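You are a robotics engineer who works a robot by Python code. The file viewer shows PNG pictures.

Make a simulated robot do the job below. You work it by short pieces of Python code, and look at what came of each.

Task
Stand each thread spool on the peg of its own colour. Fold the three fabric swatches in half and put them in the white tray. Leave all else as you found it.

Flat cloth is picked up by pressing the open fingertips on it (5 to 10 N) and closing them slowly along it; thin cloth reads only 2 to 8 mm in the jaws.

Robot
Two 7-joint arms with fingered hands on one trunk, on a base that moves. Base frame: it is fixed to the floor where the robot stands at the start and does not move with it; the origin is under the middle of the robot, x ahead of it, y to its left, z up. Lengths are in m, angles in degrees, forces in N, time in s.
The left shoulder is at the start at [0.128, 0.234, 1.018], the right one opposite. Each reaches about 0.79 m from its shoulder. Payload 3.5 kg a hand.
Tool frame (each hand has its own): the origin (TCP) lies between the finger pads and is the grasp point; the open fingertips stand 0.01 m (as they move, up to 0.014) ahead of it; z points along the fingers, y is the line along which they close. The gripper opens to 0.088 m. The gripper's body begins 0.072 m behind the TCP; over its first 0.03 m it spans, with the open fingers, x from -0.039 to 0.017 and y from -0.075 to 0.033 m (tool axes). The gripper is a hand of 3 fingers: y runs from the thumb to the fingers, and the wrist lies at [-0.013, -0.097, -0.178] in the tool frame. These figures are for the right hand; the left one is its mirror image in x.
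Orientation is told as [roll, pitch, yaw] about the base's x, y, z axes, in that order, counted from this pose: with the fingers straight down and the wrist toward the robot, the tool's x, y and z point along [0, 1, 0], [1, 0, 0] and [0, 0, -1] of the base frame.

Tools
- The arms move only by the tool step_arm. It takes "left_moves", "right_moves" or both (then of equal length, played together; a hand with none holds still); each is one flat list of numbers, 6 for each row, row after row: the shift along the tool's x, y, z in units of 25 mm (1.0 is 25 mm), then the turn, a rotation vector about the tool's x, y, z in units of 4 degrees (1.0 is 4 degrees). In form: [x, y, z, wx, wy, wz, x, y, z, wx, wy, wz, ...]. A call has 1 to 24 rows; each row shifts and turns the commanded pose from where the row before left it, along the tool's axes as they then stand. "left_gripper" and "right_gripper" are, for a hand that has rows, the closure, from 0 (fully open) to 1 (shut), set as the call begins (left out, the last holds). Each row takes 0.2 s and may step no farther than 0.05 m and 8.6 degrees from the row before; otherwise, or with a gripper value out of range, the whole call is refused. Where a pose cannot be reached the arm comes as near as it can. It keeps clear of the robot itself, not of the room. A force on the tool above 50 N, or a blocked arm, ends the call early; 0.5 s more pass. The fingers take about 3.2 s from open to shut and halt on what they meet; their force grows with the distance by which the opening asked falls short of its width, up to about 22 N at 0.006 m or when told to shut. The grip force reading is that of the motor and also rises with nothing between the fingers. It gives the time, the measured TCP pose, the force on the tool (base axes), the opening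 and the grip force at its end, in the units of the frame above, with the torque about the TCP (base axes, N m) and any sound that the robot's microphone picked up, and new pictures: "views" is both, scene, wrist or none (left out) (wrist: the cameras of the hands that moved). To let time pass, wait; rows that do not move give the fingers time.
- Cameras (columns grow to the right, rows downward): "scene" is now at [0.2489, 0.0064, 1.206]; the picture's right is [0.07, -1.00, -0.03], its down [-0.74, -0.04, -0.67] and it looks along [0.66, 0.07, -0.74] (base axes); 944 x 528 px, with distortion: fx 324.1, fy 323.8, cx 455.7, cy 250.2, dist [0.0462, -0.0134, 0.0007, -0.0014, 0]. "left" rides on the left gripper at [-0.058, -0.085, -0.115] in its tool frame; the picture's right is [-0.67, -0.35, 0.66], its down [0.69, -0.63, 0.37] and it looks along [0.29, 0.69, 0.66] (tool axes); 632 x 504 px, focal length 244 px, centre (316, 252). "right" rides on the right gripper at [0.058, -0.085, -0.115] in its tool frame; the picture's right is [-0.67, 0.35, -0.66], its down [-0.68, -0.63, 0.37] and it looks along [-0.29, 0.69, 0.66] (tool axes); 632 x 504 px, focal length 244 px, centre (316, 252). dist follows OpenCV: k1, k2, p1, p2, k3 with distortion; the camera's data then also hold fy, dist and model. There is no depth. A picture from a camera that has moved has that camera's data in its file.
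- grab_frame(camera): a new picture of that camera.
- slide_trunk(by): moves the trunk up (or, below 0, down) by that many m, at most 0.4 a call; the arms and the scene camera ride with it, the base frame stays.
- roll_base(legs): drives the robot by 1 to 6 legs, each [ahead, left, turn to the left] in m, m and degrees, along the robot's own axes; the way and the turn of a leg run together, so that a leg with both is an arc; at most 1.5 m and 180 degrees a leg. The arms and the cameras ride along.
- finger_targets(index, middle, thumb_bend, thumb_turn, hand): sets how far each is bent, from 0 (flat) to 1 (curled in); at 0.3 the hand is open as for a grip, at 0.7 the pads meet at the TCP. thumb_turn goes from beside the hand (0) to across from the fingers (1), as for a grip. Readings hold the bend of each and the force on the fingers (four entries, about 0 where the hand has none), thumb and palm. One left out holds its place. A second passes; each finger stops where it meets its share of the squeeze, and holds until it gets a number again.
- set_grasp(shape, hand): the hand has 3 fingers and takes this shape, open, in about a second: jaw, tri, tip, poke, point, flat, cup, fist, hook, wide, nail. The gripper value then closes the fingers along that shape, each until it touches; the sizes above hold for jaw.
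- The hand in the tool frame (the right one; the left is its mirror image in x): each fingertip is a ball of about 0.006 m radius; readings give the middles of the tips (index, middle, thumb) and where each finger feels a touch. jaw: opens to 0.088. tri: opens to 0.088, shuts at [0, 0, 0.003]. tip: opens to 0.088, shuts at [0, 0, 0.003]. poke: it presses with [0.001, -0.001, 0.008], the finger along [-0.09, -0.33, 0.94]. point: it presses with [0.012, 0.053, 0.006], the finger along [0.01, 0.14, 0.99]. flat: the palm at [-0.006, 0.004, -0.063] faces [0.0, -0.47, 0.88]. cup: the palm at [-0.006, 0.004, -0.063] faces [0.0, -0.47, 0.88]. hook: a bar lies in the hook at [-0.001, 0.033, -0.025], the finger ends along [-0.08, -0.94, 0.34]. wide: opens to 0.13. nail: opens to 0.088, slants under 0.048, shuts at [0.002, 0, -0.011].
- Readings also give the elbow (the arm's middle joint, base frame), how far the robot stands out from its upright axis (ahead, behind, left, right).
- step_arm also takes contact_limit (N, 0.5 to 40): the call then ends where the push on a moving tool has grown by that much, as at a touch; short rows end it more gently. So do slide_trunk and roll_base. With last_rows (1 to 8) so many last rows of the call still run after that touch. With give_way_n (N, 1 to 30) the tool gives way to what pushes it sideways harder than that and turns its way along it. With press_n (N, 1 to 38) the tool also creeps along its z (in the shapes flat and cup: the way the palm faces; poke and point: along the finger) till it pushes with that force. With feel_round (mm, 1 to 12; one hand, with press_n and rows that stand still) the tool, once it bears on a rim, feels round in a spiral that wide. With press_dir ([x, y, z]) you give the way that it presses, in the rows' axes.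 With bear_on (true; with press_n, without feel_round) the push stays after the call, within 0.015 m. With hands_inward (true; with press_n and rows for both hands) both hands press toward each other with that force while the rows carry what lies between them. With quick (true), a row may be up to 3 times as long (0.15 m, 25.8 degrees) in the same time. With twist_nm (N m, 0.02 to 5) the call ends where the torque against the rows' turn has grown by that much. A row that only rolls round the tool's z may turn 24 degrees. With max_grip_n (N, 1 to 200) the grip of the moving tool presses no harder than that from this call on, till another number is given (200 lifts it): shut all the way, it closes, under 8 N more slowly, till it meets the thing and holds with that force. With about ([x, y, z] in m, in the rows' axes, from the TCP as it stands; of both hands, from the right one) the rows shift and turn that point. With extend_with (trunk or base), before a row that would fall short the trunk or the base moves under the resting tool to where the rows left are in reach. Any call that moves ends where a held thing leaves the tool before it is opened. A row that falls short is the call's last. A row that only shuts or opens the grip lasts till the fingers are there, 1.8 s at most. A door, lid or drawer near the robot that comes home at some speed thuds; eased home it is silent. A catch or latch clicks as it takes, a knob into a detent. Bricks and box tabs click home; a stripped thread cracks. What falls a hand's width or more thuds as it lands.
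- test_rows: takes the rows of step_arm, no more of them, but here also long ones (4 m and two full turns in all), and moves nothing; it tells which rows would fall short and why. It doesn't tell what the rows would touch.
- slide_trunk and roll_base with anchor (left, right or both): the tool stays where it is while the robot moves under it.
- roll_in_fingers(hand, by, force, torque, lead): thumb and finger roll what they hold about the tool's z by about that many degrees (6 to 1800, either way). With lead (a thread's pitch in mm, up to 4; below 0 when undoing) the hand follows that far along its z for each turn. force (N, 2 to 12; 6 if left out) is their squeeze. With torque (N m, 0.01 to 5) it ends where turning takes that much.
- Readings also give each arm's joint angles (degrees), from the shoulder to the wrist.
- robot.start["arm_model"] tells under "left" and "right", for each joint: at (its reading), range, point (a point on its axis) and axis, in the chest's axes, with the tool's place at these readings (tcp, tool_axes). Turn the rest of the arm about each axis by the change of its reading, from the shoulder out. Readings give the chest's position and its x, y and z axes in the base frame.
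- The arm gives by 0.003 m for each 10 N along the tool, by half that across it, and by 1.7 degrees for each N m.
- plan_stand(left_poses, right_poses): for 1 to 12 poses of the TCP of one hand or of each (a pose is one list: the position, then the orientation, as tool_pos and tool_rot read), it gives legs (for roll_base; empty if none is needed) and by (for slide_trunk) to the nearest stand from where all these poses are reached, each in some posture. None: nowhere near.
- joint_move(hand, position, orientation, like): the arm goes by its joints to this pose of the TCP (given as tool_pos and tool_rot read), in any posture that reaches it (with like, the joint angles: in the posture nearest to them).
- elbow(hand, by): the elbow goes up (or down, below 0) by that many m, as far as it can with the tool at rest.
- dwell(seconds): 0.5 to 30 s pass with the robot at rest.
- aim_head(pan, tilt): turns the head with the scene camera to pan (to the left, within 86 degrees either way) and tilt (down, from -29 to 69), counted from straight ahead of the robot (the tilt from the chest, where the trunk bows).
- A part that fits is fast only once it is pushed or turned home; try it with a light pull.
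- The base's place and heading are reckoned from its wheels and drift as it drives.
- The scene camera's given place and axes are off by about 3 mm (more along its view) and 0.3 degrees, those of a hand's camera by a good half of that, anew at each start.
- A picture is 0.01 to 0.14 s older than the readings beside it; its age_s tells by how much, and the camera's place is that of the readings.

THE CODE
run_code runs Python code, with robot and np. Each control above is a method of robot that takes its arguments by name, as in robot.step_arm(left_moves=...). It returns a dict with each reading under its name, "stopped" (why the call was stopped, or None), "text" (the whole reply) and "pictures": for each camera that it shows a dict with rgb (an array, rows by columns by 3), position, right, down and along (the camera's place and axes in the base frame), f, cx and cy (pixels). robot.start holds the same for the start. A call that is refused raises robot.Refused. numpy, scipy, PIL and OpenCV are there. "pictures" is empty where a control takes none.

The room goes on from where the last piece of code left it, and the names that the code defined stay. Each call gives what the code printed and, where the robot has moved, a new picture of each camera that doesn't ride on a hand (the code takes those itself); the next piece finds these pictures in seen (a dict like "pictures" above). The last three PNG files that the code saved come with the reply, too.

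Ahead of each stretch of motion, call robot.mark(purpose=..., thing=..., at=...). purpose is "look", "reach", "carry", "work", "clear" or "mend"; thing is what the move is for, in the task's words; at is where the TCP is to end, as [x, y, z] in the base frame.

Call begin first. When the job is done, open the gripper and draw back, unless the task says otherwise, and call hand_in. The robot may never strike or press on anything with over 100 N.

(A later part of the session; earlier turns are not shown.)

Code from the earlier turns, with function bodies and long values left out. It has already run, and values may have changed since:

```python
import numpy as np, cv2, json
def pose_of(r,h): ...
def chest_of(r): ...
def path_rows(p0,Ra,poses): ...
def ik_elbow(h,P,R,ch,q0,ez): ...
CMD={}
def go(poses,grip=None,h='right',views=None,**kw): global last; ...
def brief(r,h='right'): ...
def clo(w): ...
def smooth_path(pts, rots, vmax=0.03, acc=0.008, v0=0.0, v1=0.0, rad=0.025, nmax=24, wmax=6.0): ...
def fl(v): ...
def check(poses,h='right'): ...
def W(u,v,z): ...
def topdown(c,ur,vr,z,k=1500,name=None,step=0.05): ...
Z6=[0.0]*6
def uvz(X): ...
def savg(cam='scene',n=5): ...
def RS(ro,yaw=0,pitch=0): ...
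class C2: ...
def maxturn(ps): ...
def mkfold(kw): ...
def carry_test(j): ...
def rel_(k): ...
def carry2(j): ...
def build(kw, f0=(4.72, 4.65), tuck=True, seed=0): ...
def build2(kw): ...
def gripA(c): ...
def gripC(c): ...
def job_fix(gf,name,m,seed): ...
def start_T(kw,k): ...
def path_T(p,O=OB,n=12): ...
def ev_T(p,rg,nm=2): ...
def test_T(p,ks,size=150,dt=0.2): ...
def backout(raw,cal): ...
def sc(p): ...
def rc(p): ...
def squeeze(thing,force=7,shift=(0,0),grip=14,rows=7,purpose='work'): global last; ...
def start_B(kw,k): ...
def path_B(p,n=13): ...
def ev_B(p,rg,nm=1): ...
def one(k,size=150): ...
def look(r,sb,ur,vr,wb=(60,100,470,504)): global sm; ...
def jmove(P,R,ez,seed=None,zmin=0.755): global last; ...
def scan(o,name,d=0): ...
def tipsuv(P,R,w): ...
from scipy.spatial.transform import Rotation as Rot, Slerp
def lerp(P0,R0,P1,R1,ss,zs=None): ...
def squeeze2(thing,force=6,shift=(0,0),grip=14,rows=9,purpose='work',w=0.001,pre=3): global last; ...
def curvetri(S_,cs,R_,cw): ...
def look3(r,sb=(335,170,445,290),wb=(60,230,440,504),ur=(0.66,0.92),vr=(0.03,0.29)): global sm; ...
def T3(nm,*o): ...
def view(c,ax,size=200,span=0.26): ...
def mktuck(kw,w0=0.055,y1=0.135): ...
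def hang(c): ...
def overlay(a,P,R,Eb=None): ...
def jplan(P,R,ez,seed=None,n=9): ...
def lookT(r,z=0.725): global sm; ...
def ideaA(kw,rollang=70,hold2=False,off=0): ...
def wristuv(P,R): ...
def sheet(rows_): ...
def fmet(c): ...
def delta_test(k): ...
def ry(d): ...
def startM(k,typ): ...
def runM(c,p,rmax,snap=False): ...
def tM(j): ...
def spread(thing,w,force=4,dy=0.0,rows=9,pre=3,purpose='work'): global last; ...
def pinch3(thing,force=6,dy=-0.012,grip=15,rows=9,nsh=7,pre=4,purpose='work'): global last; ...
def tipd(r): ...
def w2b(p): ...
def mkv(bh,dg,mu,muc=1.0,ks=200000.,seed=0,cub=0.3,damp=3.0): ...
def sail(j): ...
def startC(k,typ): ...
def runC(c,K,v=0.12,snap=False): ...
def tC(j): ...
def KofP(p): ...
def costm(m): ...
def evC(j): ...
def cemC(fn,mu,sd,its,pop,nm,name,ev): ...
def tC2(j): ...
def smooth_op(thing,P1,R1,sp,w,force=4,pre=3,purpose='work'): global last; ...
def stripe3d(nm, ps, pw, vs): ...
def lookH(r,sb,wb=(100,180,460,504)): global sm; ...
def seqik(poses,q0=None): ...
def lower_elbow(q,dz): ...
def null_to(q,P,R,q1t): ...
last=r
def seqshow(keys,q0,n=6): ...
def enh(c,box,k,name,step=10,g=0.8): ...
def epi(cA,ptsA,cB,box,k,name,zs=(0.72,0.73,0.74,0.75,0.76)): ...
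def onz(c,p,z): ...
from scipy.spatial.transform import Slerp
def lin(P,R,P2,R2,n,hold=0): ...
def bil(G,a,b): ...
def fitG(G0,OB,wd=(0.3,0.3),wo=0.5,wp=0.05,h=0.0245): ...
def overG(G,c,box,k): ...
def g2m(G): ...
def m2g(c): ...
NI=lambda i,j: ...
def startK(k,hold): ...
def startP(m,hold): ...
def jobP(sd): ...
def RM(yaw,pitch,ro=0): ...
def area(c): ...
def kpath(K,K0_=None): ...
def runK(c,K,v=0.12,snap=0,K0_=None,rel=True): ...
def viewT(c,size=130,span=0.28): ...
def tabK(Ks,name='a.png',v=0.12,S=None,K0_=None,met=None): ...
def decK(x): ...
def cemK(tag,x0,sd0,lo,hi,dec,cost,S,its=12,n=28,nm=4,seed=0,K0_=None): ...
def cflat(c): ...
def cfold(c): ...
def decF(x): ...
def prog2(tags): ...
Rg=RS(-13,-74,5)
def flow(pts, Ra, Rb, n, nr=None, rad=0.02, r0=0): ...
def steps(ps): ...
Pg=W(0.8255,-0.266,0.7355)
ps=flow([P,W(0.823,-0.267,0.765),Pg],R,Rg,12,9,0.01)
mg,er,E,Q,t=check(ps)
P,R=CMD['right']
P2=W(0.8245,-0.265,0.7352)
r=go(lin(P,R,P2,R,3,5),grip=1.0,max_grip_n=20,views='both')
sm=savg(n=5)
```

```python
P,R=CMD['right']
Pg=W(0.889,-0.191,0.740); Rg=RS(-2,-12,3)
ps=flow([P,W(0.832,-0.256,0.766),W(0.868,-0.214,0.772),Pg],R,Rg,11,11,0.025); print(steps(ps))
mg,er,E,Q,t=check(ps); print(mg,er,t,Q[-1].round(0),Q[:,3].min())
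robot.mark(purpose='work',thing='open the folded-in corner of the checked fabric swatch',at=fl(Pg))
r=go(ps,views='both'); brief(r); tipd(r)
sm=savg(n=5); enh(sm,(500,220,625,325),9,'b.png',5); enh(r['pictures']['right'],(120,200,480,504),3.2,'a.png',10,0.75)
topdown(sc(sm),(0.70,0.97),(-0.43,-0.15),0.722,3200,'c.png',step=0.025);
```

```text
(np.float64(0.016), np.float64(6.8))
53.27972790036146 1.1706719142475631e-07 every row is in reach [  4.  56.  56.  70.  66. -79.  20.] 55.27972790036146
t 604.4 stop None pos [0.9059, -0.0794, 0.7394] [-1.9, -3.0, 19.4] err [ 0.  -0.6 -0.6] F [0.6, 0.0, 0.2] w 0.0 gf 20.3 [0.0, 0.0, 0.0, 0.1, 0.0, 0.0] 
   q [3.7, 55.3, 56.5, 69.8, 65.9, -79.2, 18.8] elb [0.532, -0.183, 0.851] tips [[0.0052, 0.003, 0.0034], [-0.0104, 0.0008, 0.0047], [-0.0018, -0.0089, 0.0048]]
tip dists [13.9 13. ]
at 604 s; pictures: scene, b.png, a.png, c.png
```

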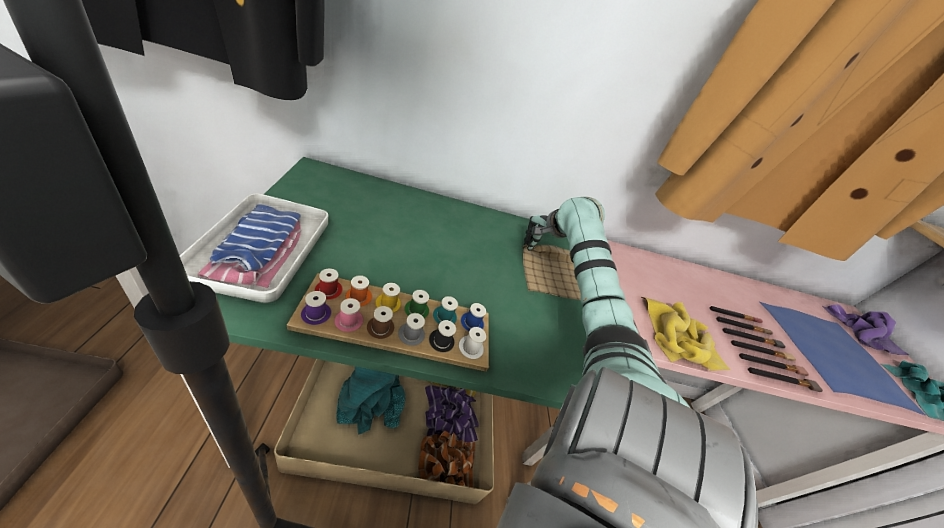

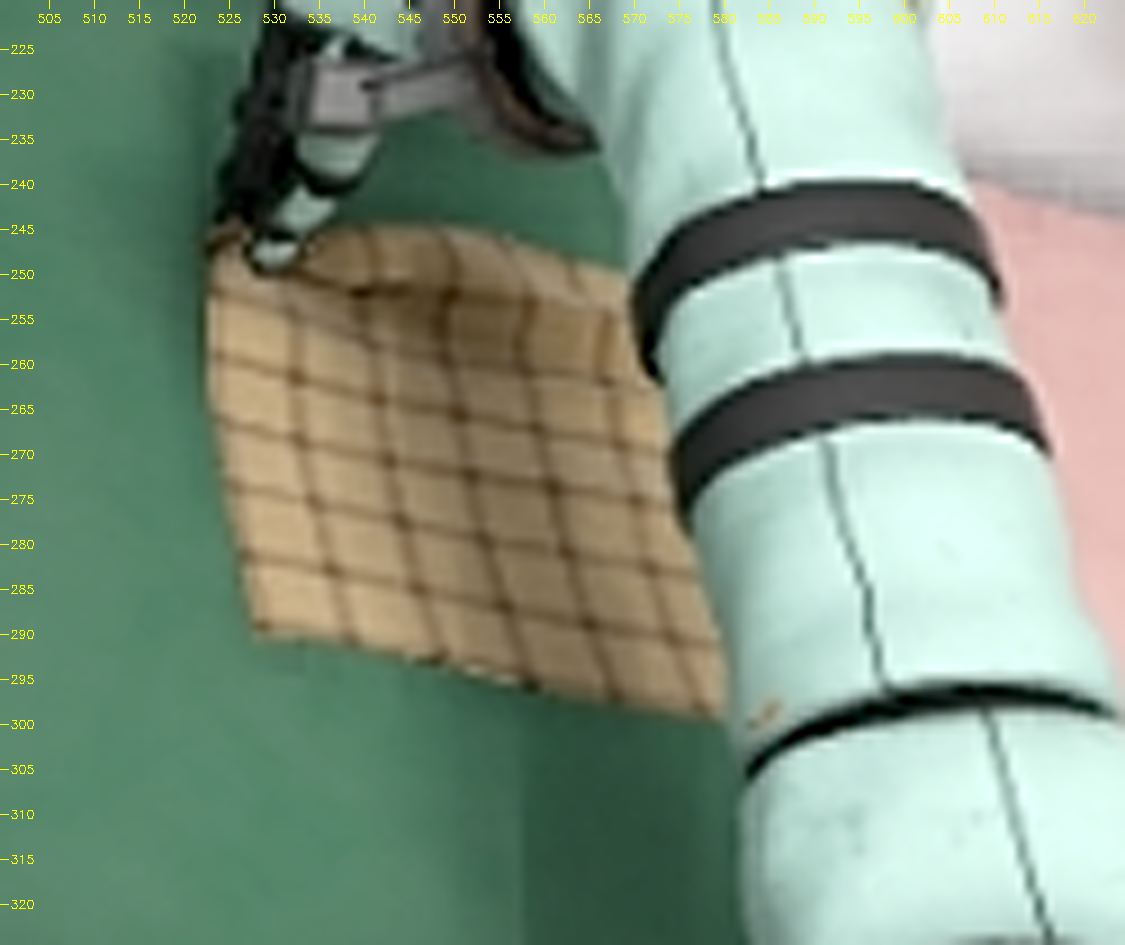

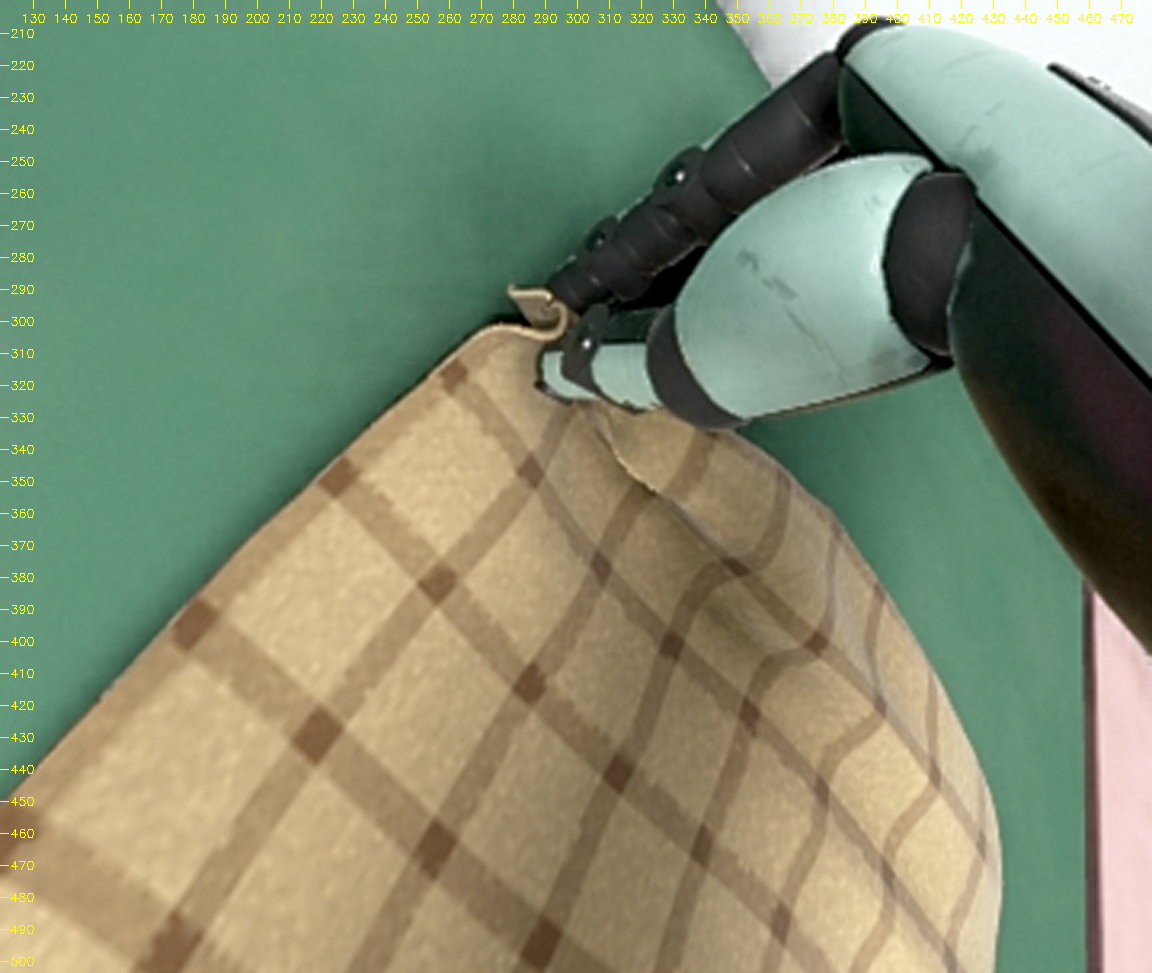

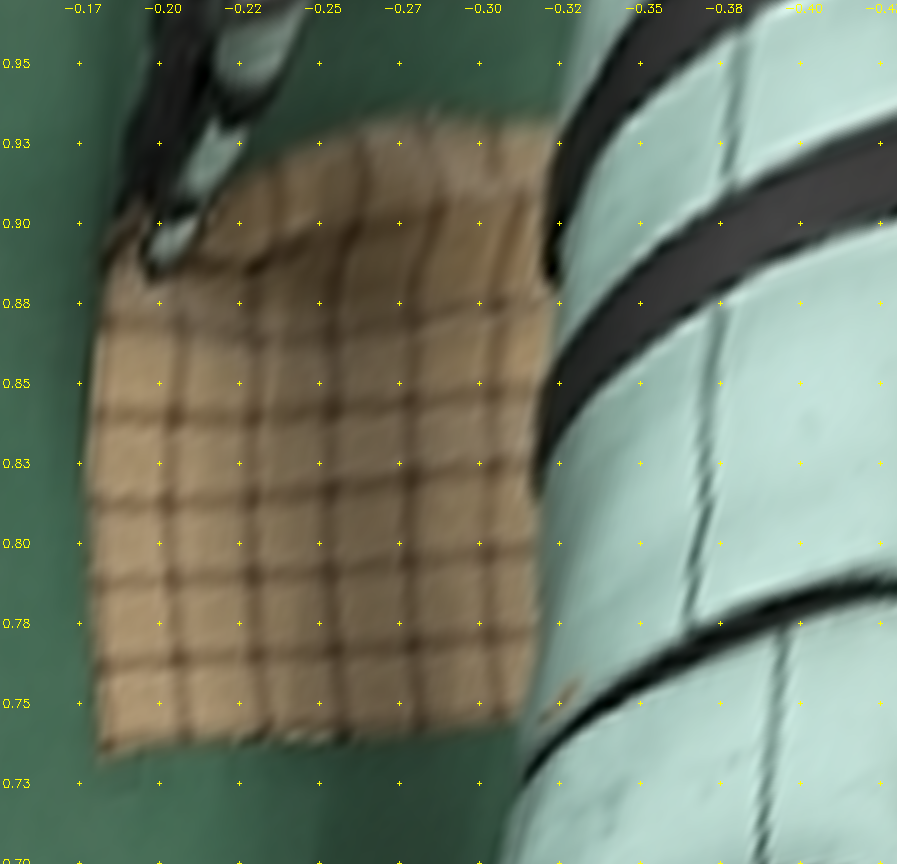

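```python
P,R=CMD['right']
P1=W(0.889,-0.191,0.7335); R1=RS(0,-5,0)
ps=lin(P,R,P1,R1,2); print(check(ps+[(W(0.912,-0.189,0.729),R1)])[3][-1].round(0))
r=go(ps)
r=spread('smooth the corner of the checked fabric swatch and let go',0.042,force=4,dy=0.021,rows=8,pre=3)
sm=savg(n=5); enh(sm,(500,220,625,325),9,'b.png',5); enh(r['pictures']['right'],(120,200,480,504),3.2,'a.png',10,0.75)
```

```text
[ 11.  60.  52.  58.  62. -78.  23.]
pressed at z 0.733 [0.8, -1.1, 3.9]
t 608.1 stop None pos [0.926, -0.075, 0.7301] [-0.1, 0.1, 12.2] err [0.  0.  1.7] F [-4.2, -1.3, 4.2] w 0.0437 gf 0.1 [1.2, 0.0, 0.0, 0.0, 0.0, 0.0] 
   q [10.8, 59.2, 53.2, 58.7, 61.3, -78.8, 23.2] elb [0.553, -0.156, 0.864] tips [[0.0055, 0.0255, 0.0029], [-0.0092, 0.0269, 0.0033], [-0.0009, -0.0298, 0.0014]]
at 608 s; pictures: scene, b.png, a.png
```

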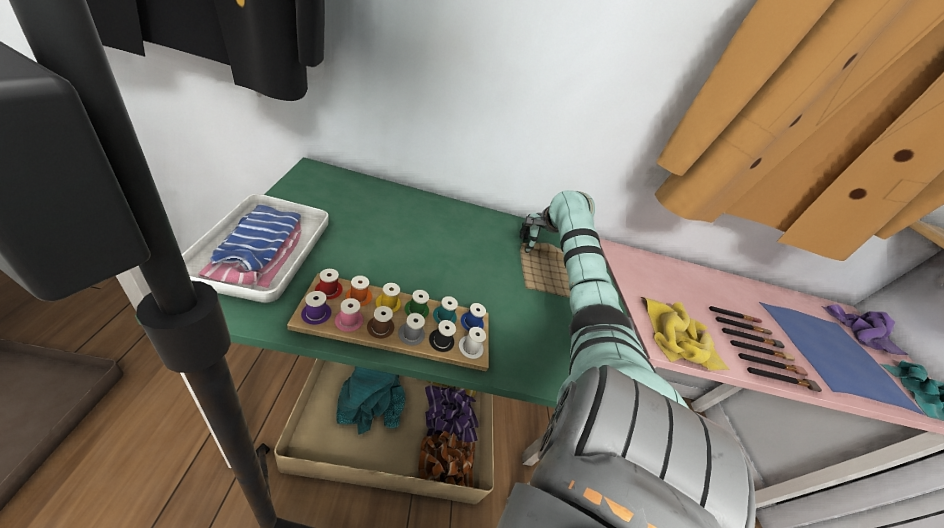

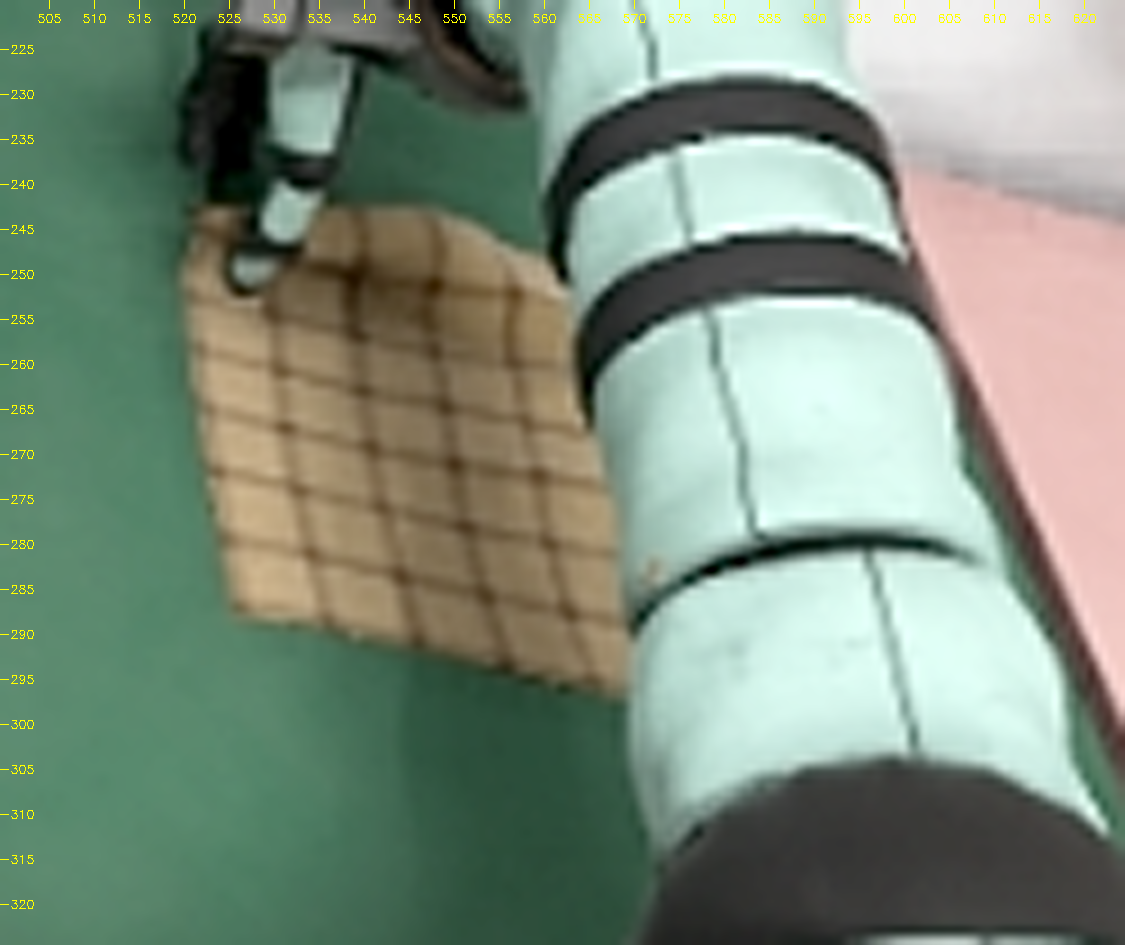

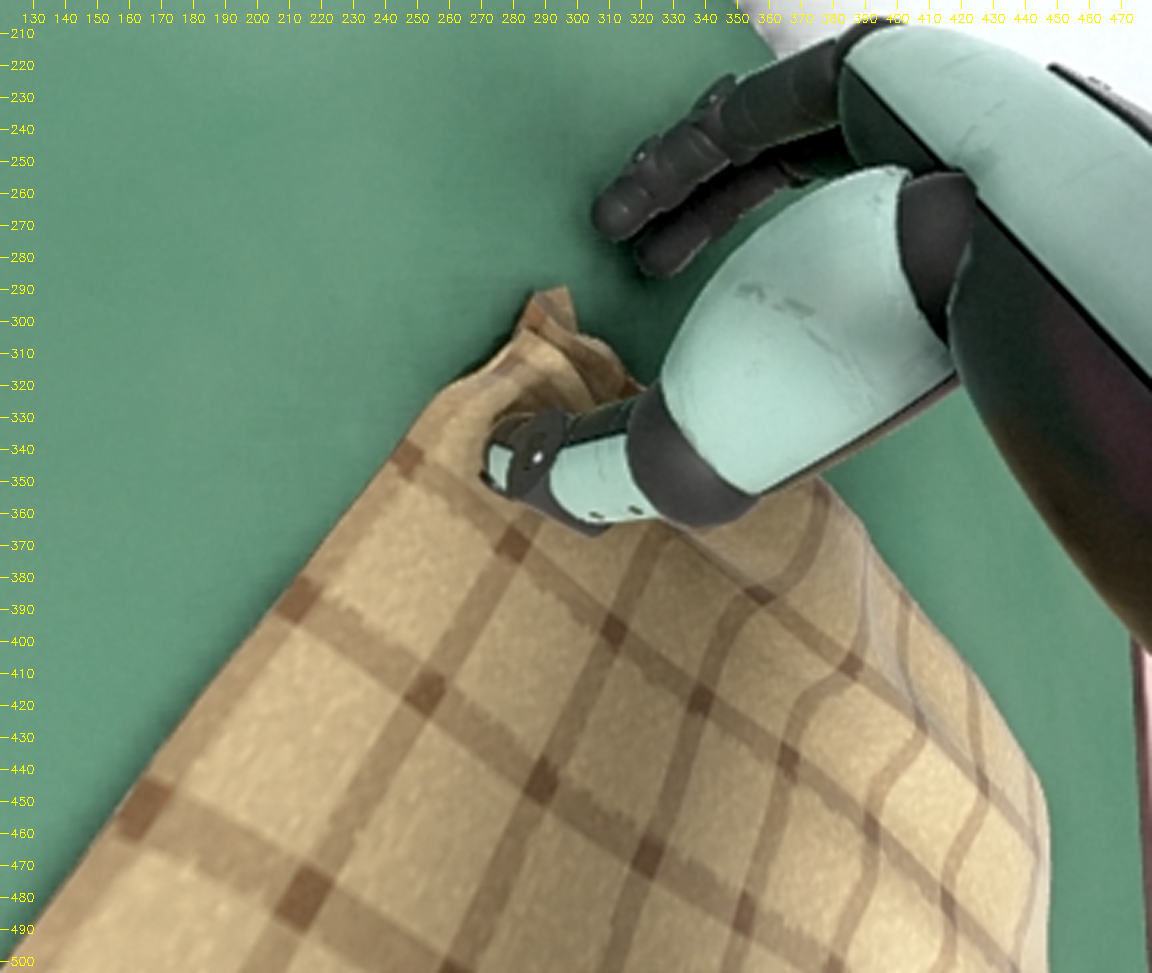

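```python
r_c6=r
ch=chest_of(last); q0=np.array(last['right_joint angles'])
topdown(sc(sm),(0.70,0.97),(-0.43,-0.15),0.722,3200,'c.png',step=0.025)
keys=[CMD['right'],(W(0.89,-0.21,0.79),RS(0,15,3)),(W(0.84,-0.27,0.80),RS(0,85,7))]
Q=seqshow(keys,q0,n=10)
keys2=[keys[-1],(W(0.84,-0.27,0.73),RS(0,88,7)),(W(0.835,-0.26,0.805),RS(0,88,10)),(W(0.81,-0.10,0.755),RS(0,88,28)),(W(0.80,-0.10,0.755),RS(0,88,10)),(W(0.76,-0.13,0.80),RS(0,45,0)),(W(0.74,-0.15,0.73),RS(0,0,0))]
for ez in [0.87,0.90,0.93]:
    q,e=ik_elbow('right',keys[-1][0],keys[-1][1],ch,Q[-1],ez); print(ez,q.round(0),e); seqshow(keys2,q)
```

```text
mg 25.4 er 0.0
[ 0.89 -0.21  0.79] [  7.  58.  58.  75.  54. -95.  54.] [ 0.518 -0.24   0.862]
[ 0.84 -0.27  0.8 ] [  29.   56.   60.   66.   23. -139.  120.] [ 0.551 -0.157  0.856]
0.87 [  21.   60.   52.   65.   43. -144.  134.] 3.6033215671836805e-16
mg 1.0 er 0.0006
[ 0.84 -0.27  0.73] [  19.   58.   46.   58.   41. -133.  136.] [ 0.539 -0.192  0.856]
[ 0.835 -0.26   0.805] [  24.   59.   52.   66.   41. -151.  138.] [ 0.55  -0.175  0.864]
[ 0.81  -0.1    0.755] [  44.   40.   35.   63.   20. -163.  157.] [ 0.532 -0.049  0.816]
[ 0.8   -0.1    0.755] [  44.   37.   48.   75.   24. -163.  150.] [ 0.524 -0.044  0.807]
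[ 0.76 -0.13  0.8 ] [  26.   36.   57.  110.   55. -162.  112.] [ 0.489 -0.13   0.774]
[ 0.74 -0.15  0.73] [  -8.   36.   56.  114.   63. -103.   59.] [ 0.406 -0.281  0.794]
0.9 [  11.   67.   42.   64.   65. -146.  147.] 3.779249621377478e-14
mg 1.0 er 0.0109
[ 0.84 -0.27  0.73] [  11.   65.   35.   58.   60. -133.  146.] [ 0.542 -0.219  0.884]
[ 0.835 -0.26   0.805] [  15.   65.   43.   65.   65. -156.  154.] [ 0.549 -0.209  0.89 ]
[ 0.81  -0.1    0.755] [  44.   40.   35.   63.   20. -163.  157.] [ 0.532 -0.049  0.816]
[ 0.8   -0.1    0.755] [  44.   37.   48.   75.   24. -163.  150.] [ 0.524 -0.044  0.807]
[ 0.76 -0.13  0.8 ] [  26.   36.   57.  110.   55. -162.  112.] [ 0.489 -0.13   0.774]
[ 0.74 -0.15  0.73] [  -8.   36.   56.  114.   63. -103.   59.] [ 0.406 -0.281  0.794]
0.93 [   3.   74.   35.   64.   77. -141.  152.] 1.7142838456469e-13
mg 1.0 er 0.0747
[ 0.84 -0.27  0.73] [   7.   70.   27.   58.   70. -130.  150.] [ 0.544 -0.232  0.907]
[ 0.835 -0.26   0.805] [   6.   73.   34.   65.   81. -152.  162.] [ 0.549 -0.234  0.924]
[ 0.81  -0.1    0.755] [  81.   86. -100.   64.  125. -135.  171.] [ 0.602 -0.093  1.023]
[ 0.8   -0.1    0.755] [ 116.   91. -146.   74.  127.  -99.  171.] [ 0.591 -0.101  1.093]
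[ 0.76 -0.13  0.8 ] [ 136.  136. -132.  109.   86. -107.  140.] [ 0.502 -0.292  1.036]
[ 0.74 -0.15  0.73] [ 120.  146. -136.  112.   58.  -51.   85.] [ 0.45  -0.331  1.044]
at 608 s; pictures: c.png
```

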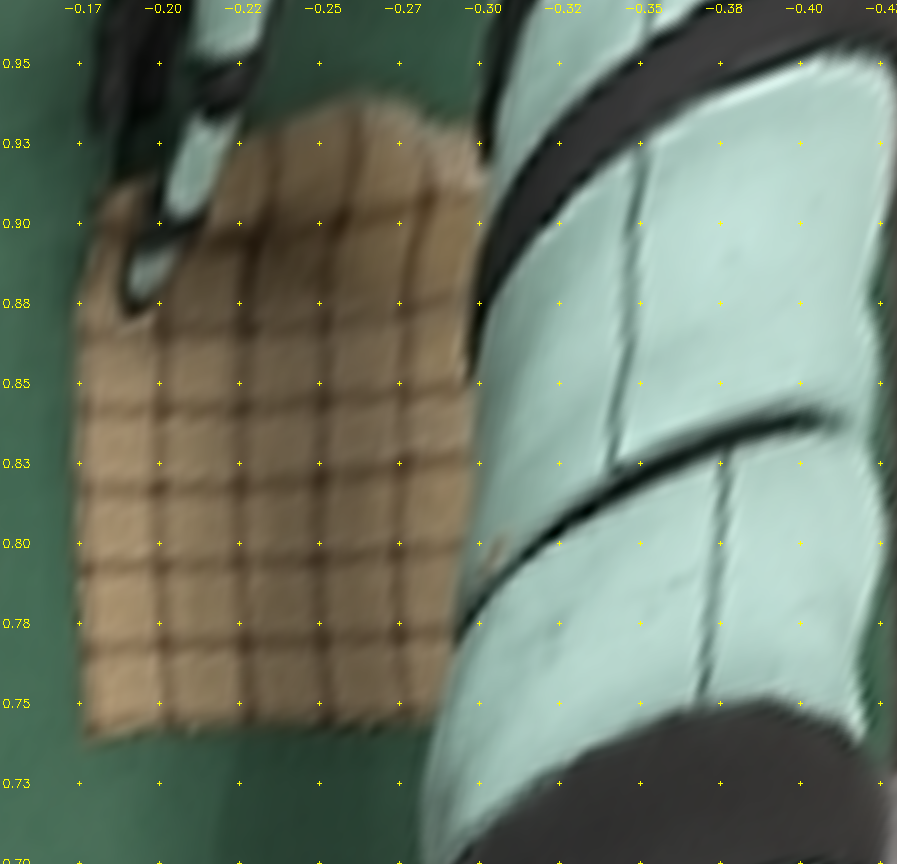

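```python
P,R=CMD['right']
Pg=W(0.832,-0.272,0.785); Rg=RS(-16,-88,5)
ps=flow([P,W(0.904,-0.192,0.778),W(0.86,-0.24,0.79),Pg],R,Rg,15,15,0.025,r0=2); print(steps(ps))
mg,er,E,Q,t=check(ps); print(mg,er,t,Q[-1].round(0),Q[:,3].min(),E[:,2].min())
Q2=seqshow([(Pg,Rg),(W(0.832,-0.272,0.729),RS(-16,-88,7)),(W(0.832,-0.252,0.729),RS(-16,-88,7)),(W(0.83,-0.24,0.805),RS(-12,-88,0)),(W(0.82,-0.08,0.755),RS(0,-88,-28)),(W(0.88,-0.08,0.755),RS(0,-88,-28))],Q[-1])
```

```text
(np.float64(0.014), np.float64(7.7))
32.63159997314069 2.3266008193595062e-07 every row is in reach [  -1.   69.   78.   35.  117. -121.  -65.] 34.63159997314069 0.8654875376265038
mg 8.7 er 0.0022
[ 0.832 -0.272  0.729] [   5.   71.   76.   19.  111. -114.  -80.] [ 0.54  -0.253  0.93 ]
[ 0.832 -0.252  0.729] [   4.   64.   75.   34.  112. -115.  -72.] [ 0.526 -0.255  0.898]
[ 0.83  -0.24   0.805] [  -0.   69.   72.   46.  119. -124.  -51.] [ 0.529 -0.265  0.923]
[ 0.82  -0.08   0.755] [  21.   71.   26.   60.  108. -121.  -19.] [ 0.567 -0.19   0.915]
[ 0.88  -0.08   0.755] [  62.   74.    7.   11.   84. -107.  -51.] [ 0.601 -0.081  0.985]
at 608 s; pictures: scene
```

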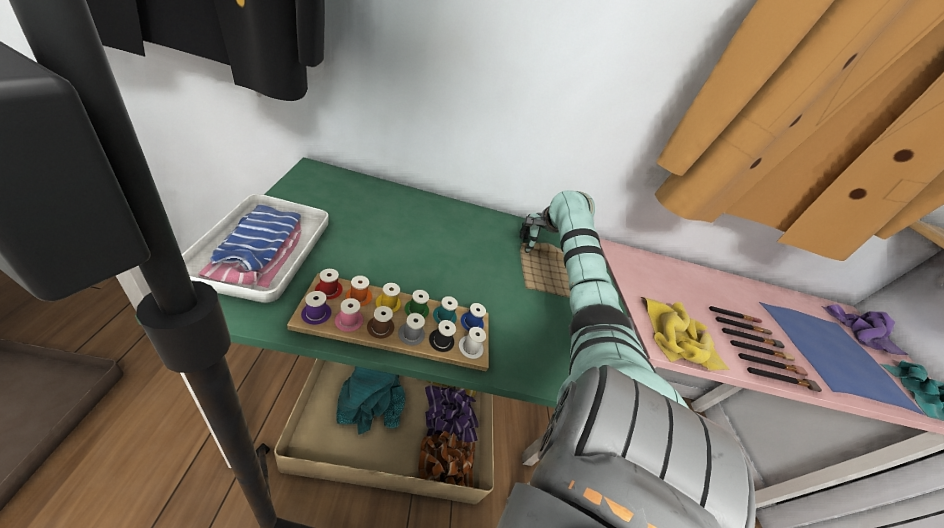

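```python
P,R=CMD['right']
Pg=W(0.783,-0.216,0.737); Rg=RS(-3,-80,0)
print(tipsuv(Pg,Rg,0.042))
ps=flow([P,W(0.904,-0.192,0.776),W(0.795,-0.213,0.778),Pg],R,Rg,14,13,0.035,r0=1); print(steps(ps))
mg,er,E,Q,t=check(ps); print(mg,er,t,Q[-1].round(0),Q[:,3].min(),E[:,2].min())
Q2=seqshow([(Pg,Rg),(W(0.728,-0.091,0.729),Rg),(W(0.778,-0.147,0.729),RS(-3,-88,7)),(W(0.778,-0.12,0.805),RS(0,-88,0)),(W(0.778,0.05,0.755),RS(0,-88,-28)),(W(0.84,0.05,0.755),RS(0,-88,-28))],Q[-1])
robot.mark(purpose='reach',thing='checked fabric swatch',at=fl(Pg))
if mg>10 and E[:,2].min()>0.82:
    r=go(ps,views='both'); brief(r)
    sm=savg(n=5); enh(sm,(500,220,635,325),9,'b.png',5); enh(r['pictures']['right'],(60,140,500,504),2.7,'a.png',20,0.75)
    topdown(sc(sm),(0.70,0.97),(-0.43,-0.15),0.722,3200,'c.png',step=0.025)
```

```text
[array([ 0.7828, -0.1891,  0.7337]), array([ 0.7967, -0.191 ,  0.7345]), array([ 0.7784, -0.2426,  0.735 ])]
(np.float64(0.018), np.float64(7.5))
43.79142004354843 1.5033023508488718e-07 every row is in reach [  -3.   55.   68.   63.  117. -120.  -37.] 58.457225381604125 0.8607469441580771
mg 34.0 er 0.0
[ 0.728 -0.091  0.729] [  -1.   43.   58.   94.  111. -112.  -17.] [ 0.454 -0.262  0.81 ]
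[ 0.778 -0.147  0.729] [   3.   52.   63.   66.  122. -120.  -38.] [ 0.494 -0.252  0.842]
[ 0.778 -0.12   0.805] [  -1.   63.   58.   72.  130. -122.  -21.] [ 0.517 -0.264  0.893]
[0.778 0.05  0.755] [  33.   70.    7.   71.  109. -118.    0.] [ 0.579 -0.145  0.911]
[0.84  0.05  0.755] [  53.   67.    2.   43.   98. -116.  -18.] [ 0.592 -0.078  0.932]
t 611.3 stop None pos [0.8042, -0.1169, 0.7355] [-2.8, 0.0, 87.0] err [ 0.4 -0.1 -1.5] F [0.9, 0.5, -1.0] w 0.0425 gf 0.1 [0.0, 0.0, 0.0, 0.0, 0.0, 0.0] 
   q [-2.7, 54.6, 68.2, 63.3, 117.3, -119.6, -36.8] elb [0.519, -0.212, 0.859] tips [[0.0045, 0.0262, 0.0023], [-0.0092, 0.0269, 0.0033], [0.0006, -0.0277, 0.0026]]
at 611 s; pictures: scene, b.png, a.png, c.png
```

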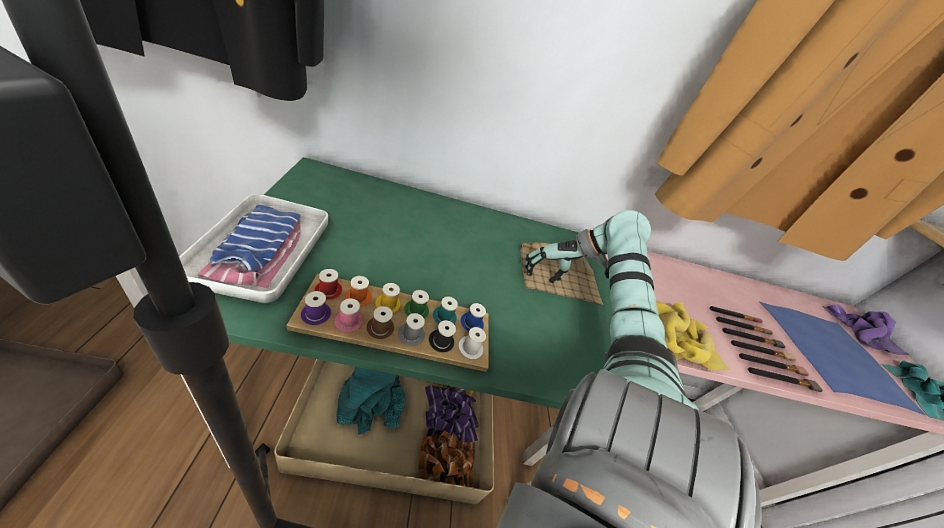

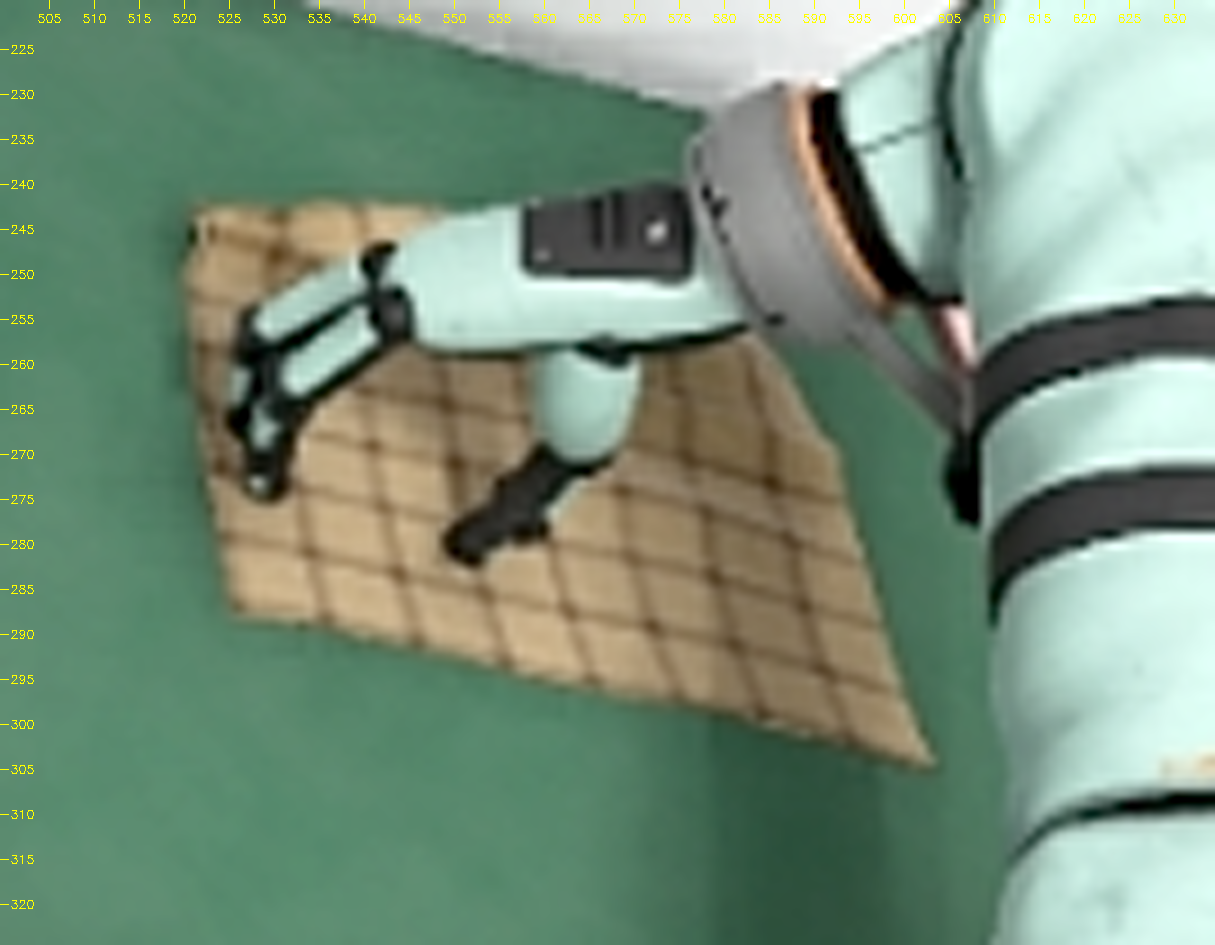

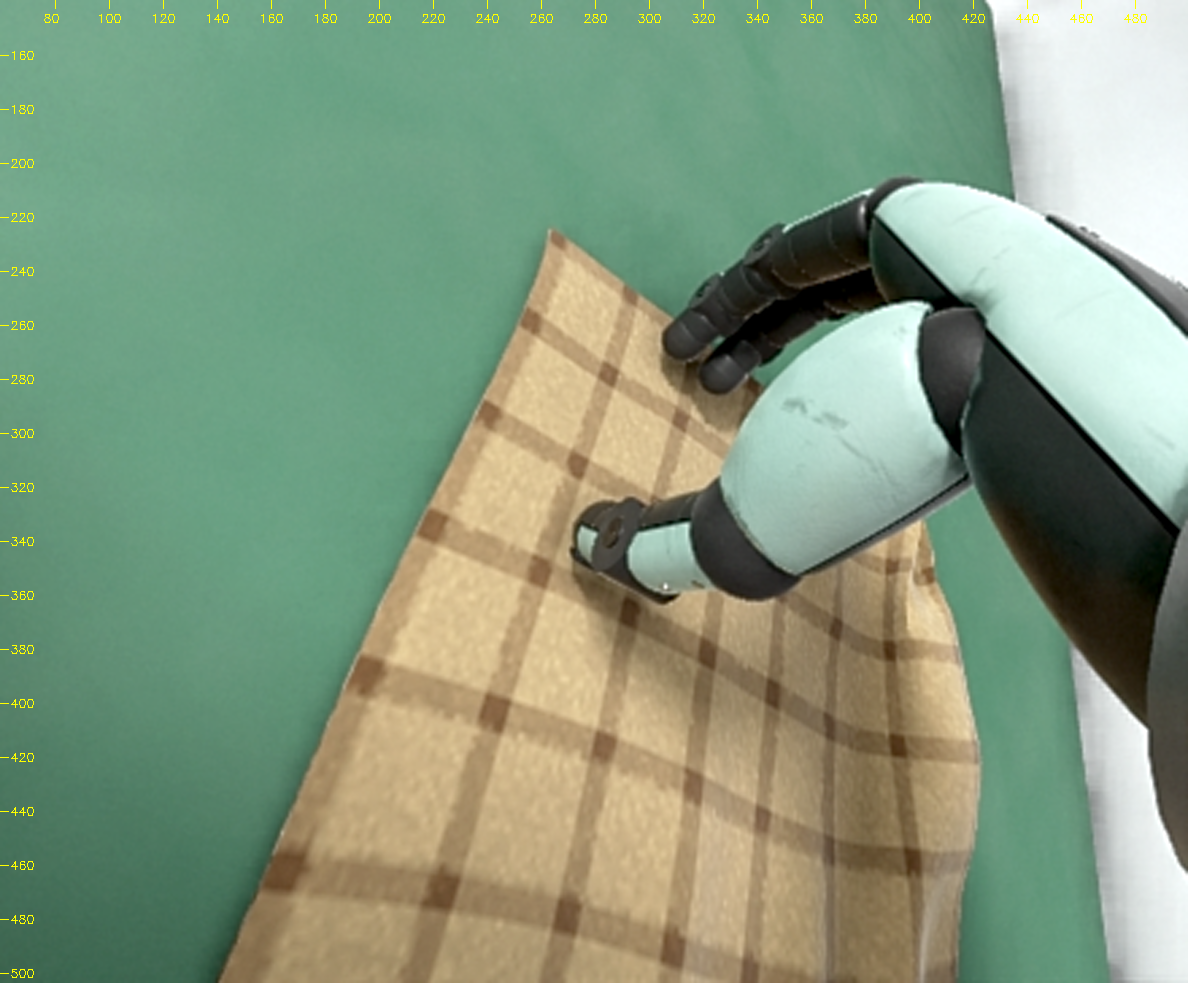

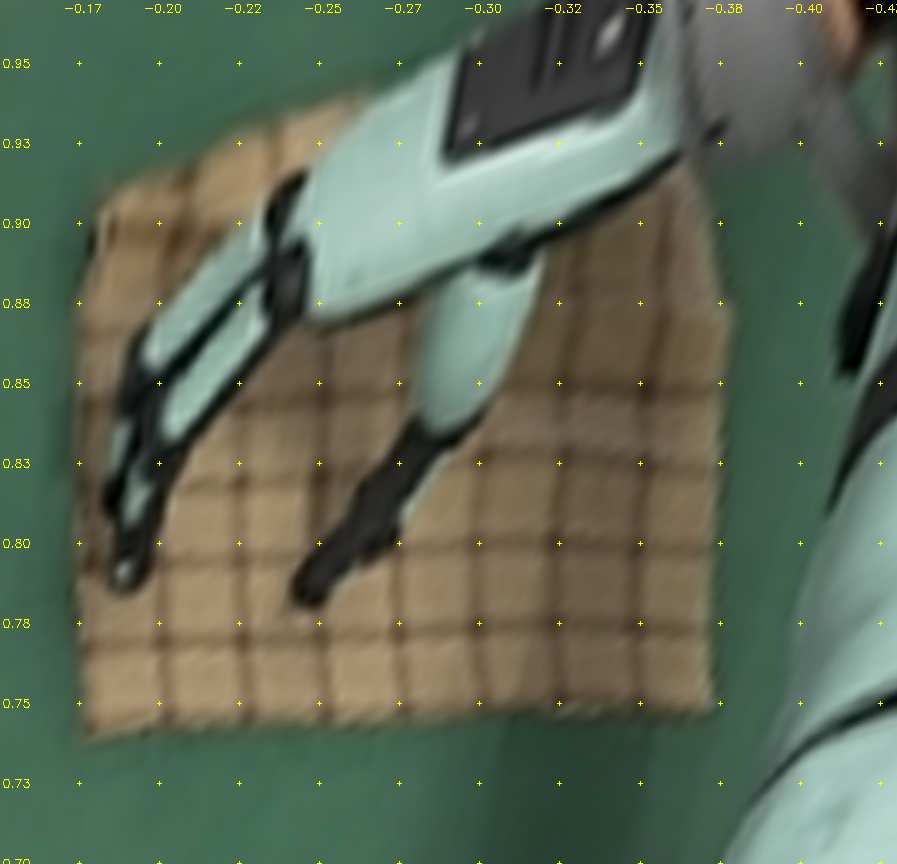

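```python
P,R=CMD['right']
P1=W(0.783,-0.216,0.730); Pe=W(0.733,-0.086,0.730); Re=RS(-3,-82,0)
sp=flow([P1,Pe],R,Re,10); 
robot.mark(purpose='work',thing='slide the checked fabric swatch flat into reach',at=fl(Pe))
r=robot.step_arm(right_moves=Z6*4,press_n=3.5); last=r; print(r['right_tool_pos'],r['right_contact_force'])
if r['right_contact_force'][2]<1.8: r=robot.step_arm(right_moves=Z6*2,press_n=3.5); last=r; print(r['right_tool_pos'],r['right_contact_force'])
r=robot.step_arm(right_moves=path_rows(P1,R,sp),press_n=3.5,views='both'); last=r
CMD['right']=(pose_of(r,'right')[0]-[0,0,0.0015],Re); brief(r); print(uvz(CMD['right'][0]))
sm=savg(n=5); enh(sm,(440,210,610,325),7,'b.png',5); enh(r['pictures']['right'],(60,140,500,504),2.7,'a.png',20,0.75)
topdown(sc(sm),(0.64,0.93),(-0.32,-0.01),0.722,3200,'c.png',step=0.025);
```

```text
[0.8047, -0.1166, 0.7308] [-0.4, 0.1, 0.9]
[0.8051, -0.1164, 0.7306] [0.8, 0.0, 2.9]
t 615.7 stop None pos [0.7392, 0.0054, 0.7311] [-2.8, 0.0, 88.9] err [0.  0.  1.5] F [1.1, -3.2, 3.6] w 0.0434 gf 0.1 [0.0, 0.1, 0.0, 0.0, 0.1, 0.0] 
   q [-1.8, 45.8, 55.6, 92.3, 112.0, -109.9, -19.6] elb [0.491, -0.205, 0.818] tips [[0.0054, 0.0293, 0.0037], [-0.0092, 0.0269, 0.0033], [-0.0002, -0.0269, 0.0019]]
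[ 0.7341 -0.0867  0.7296]
at 616 s; pictures: scene, b.png, a.png, c.png
```

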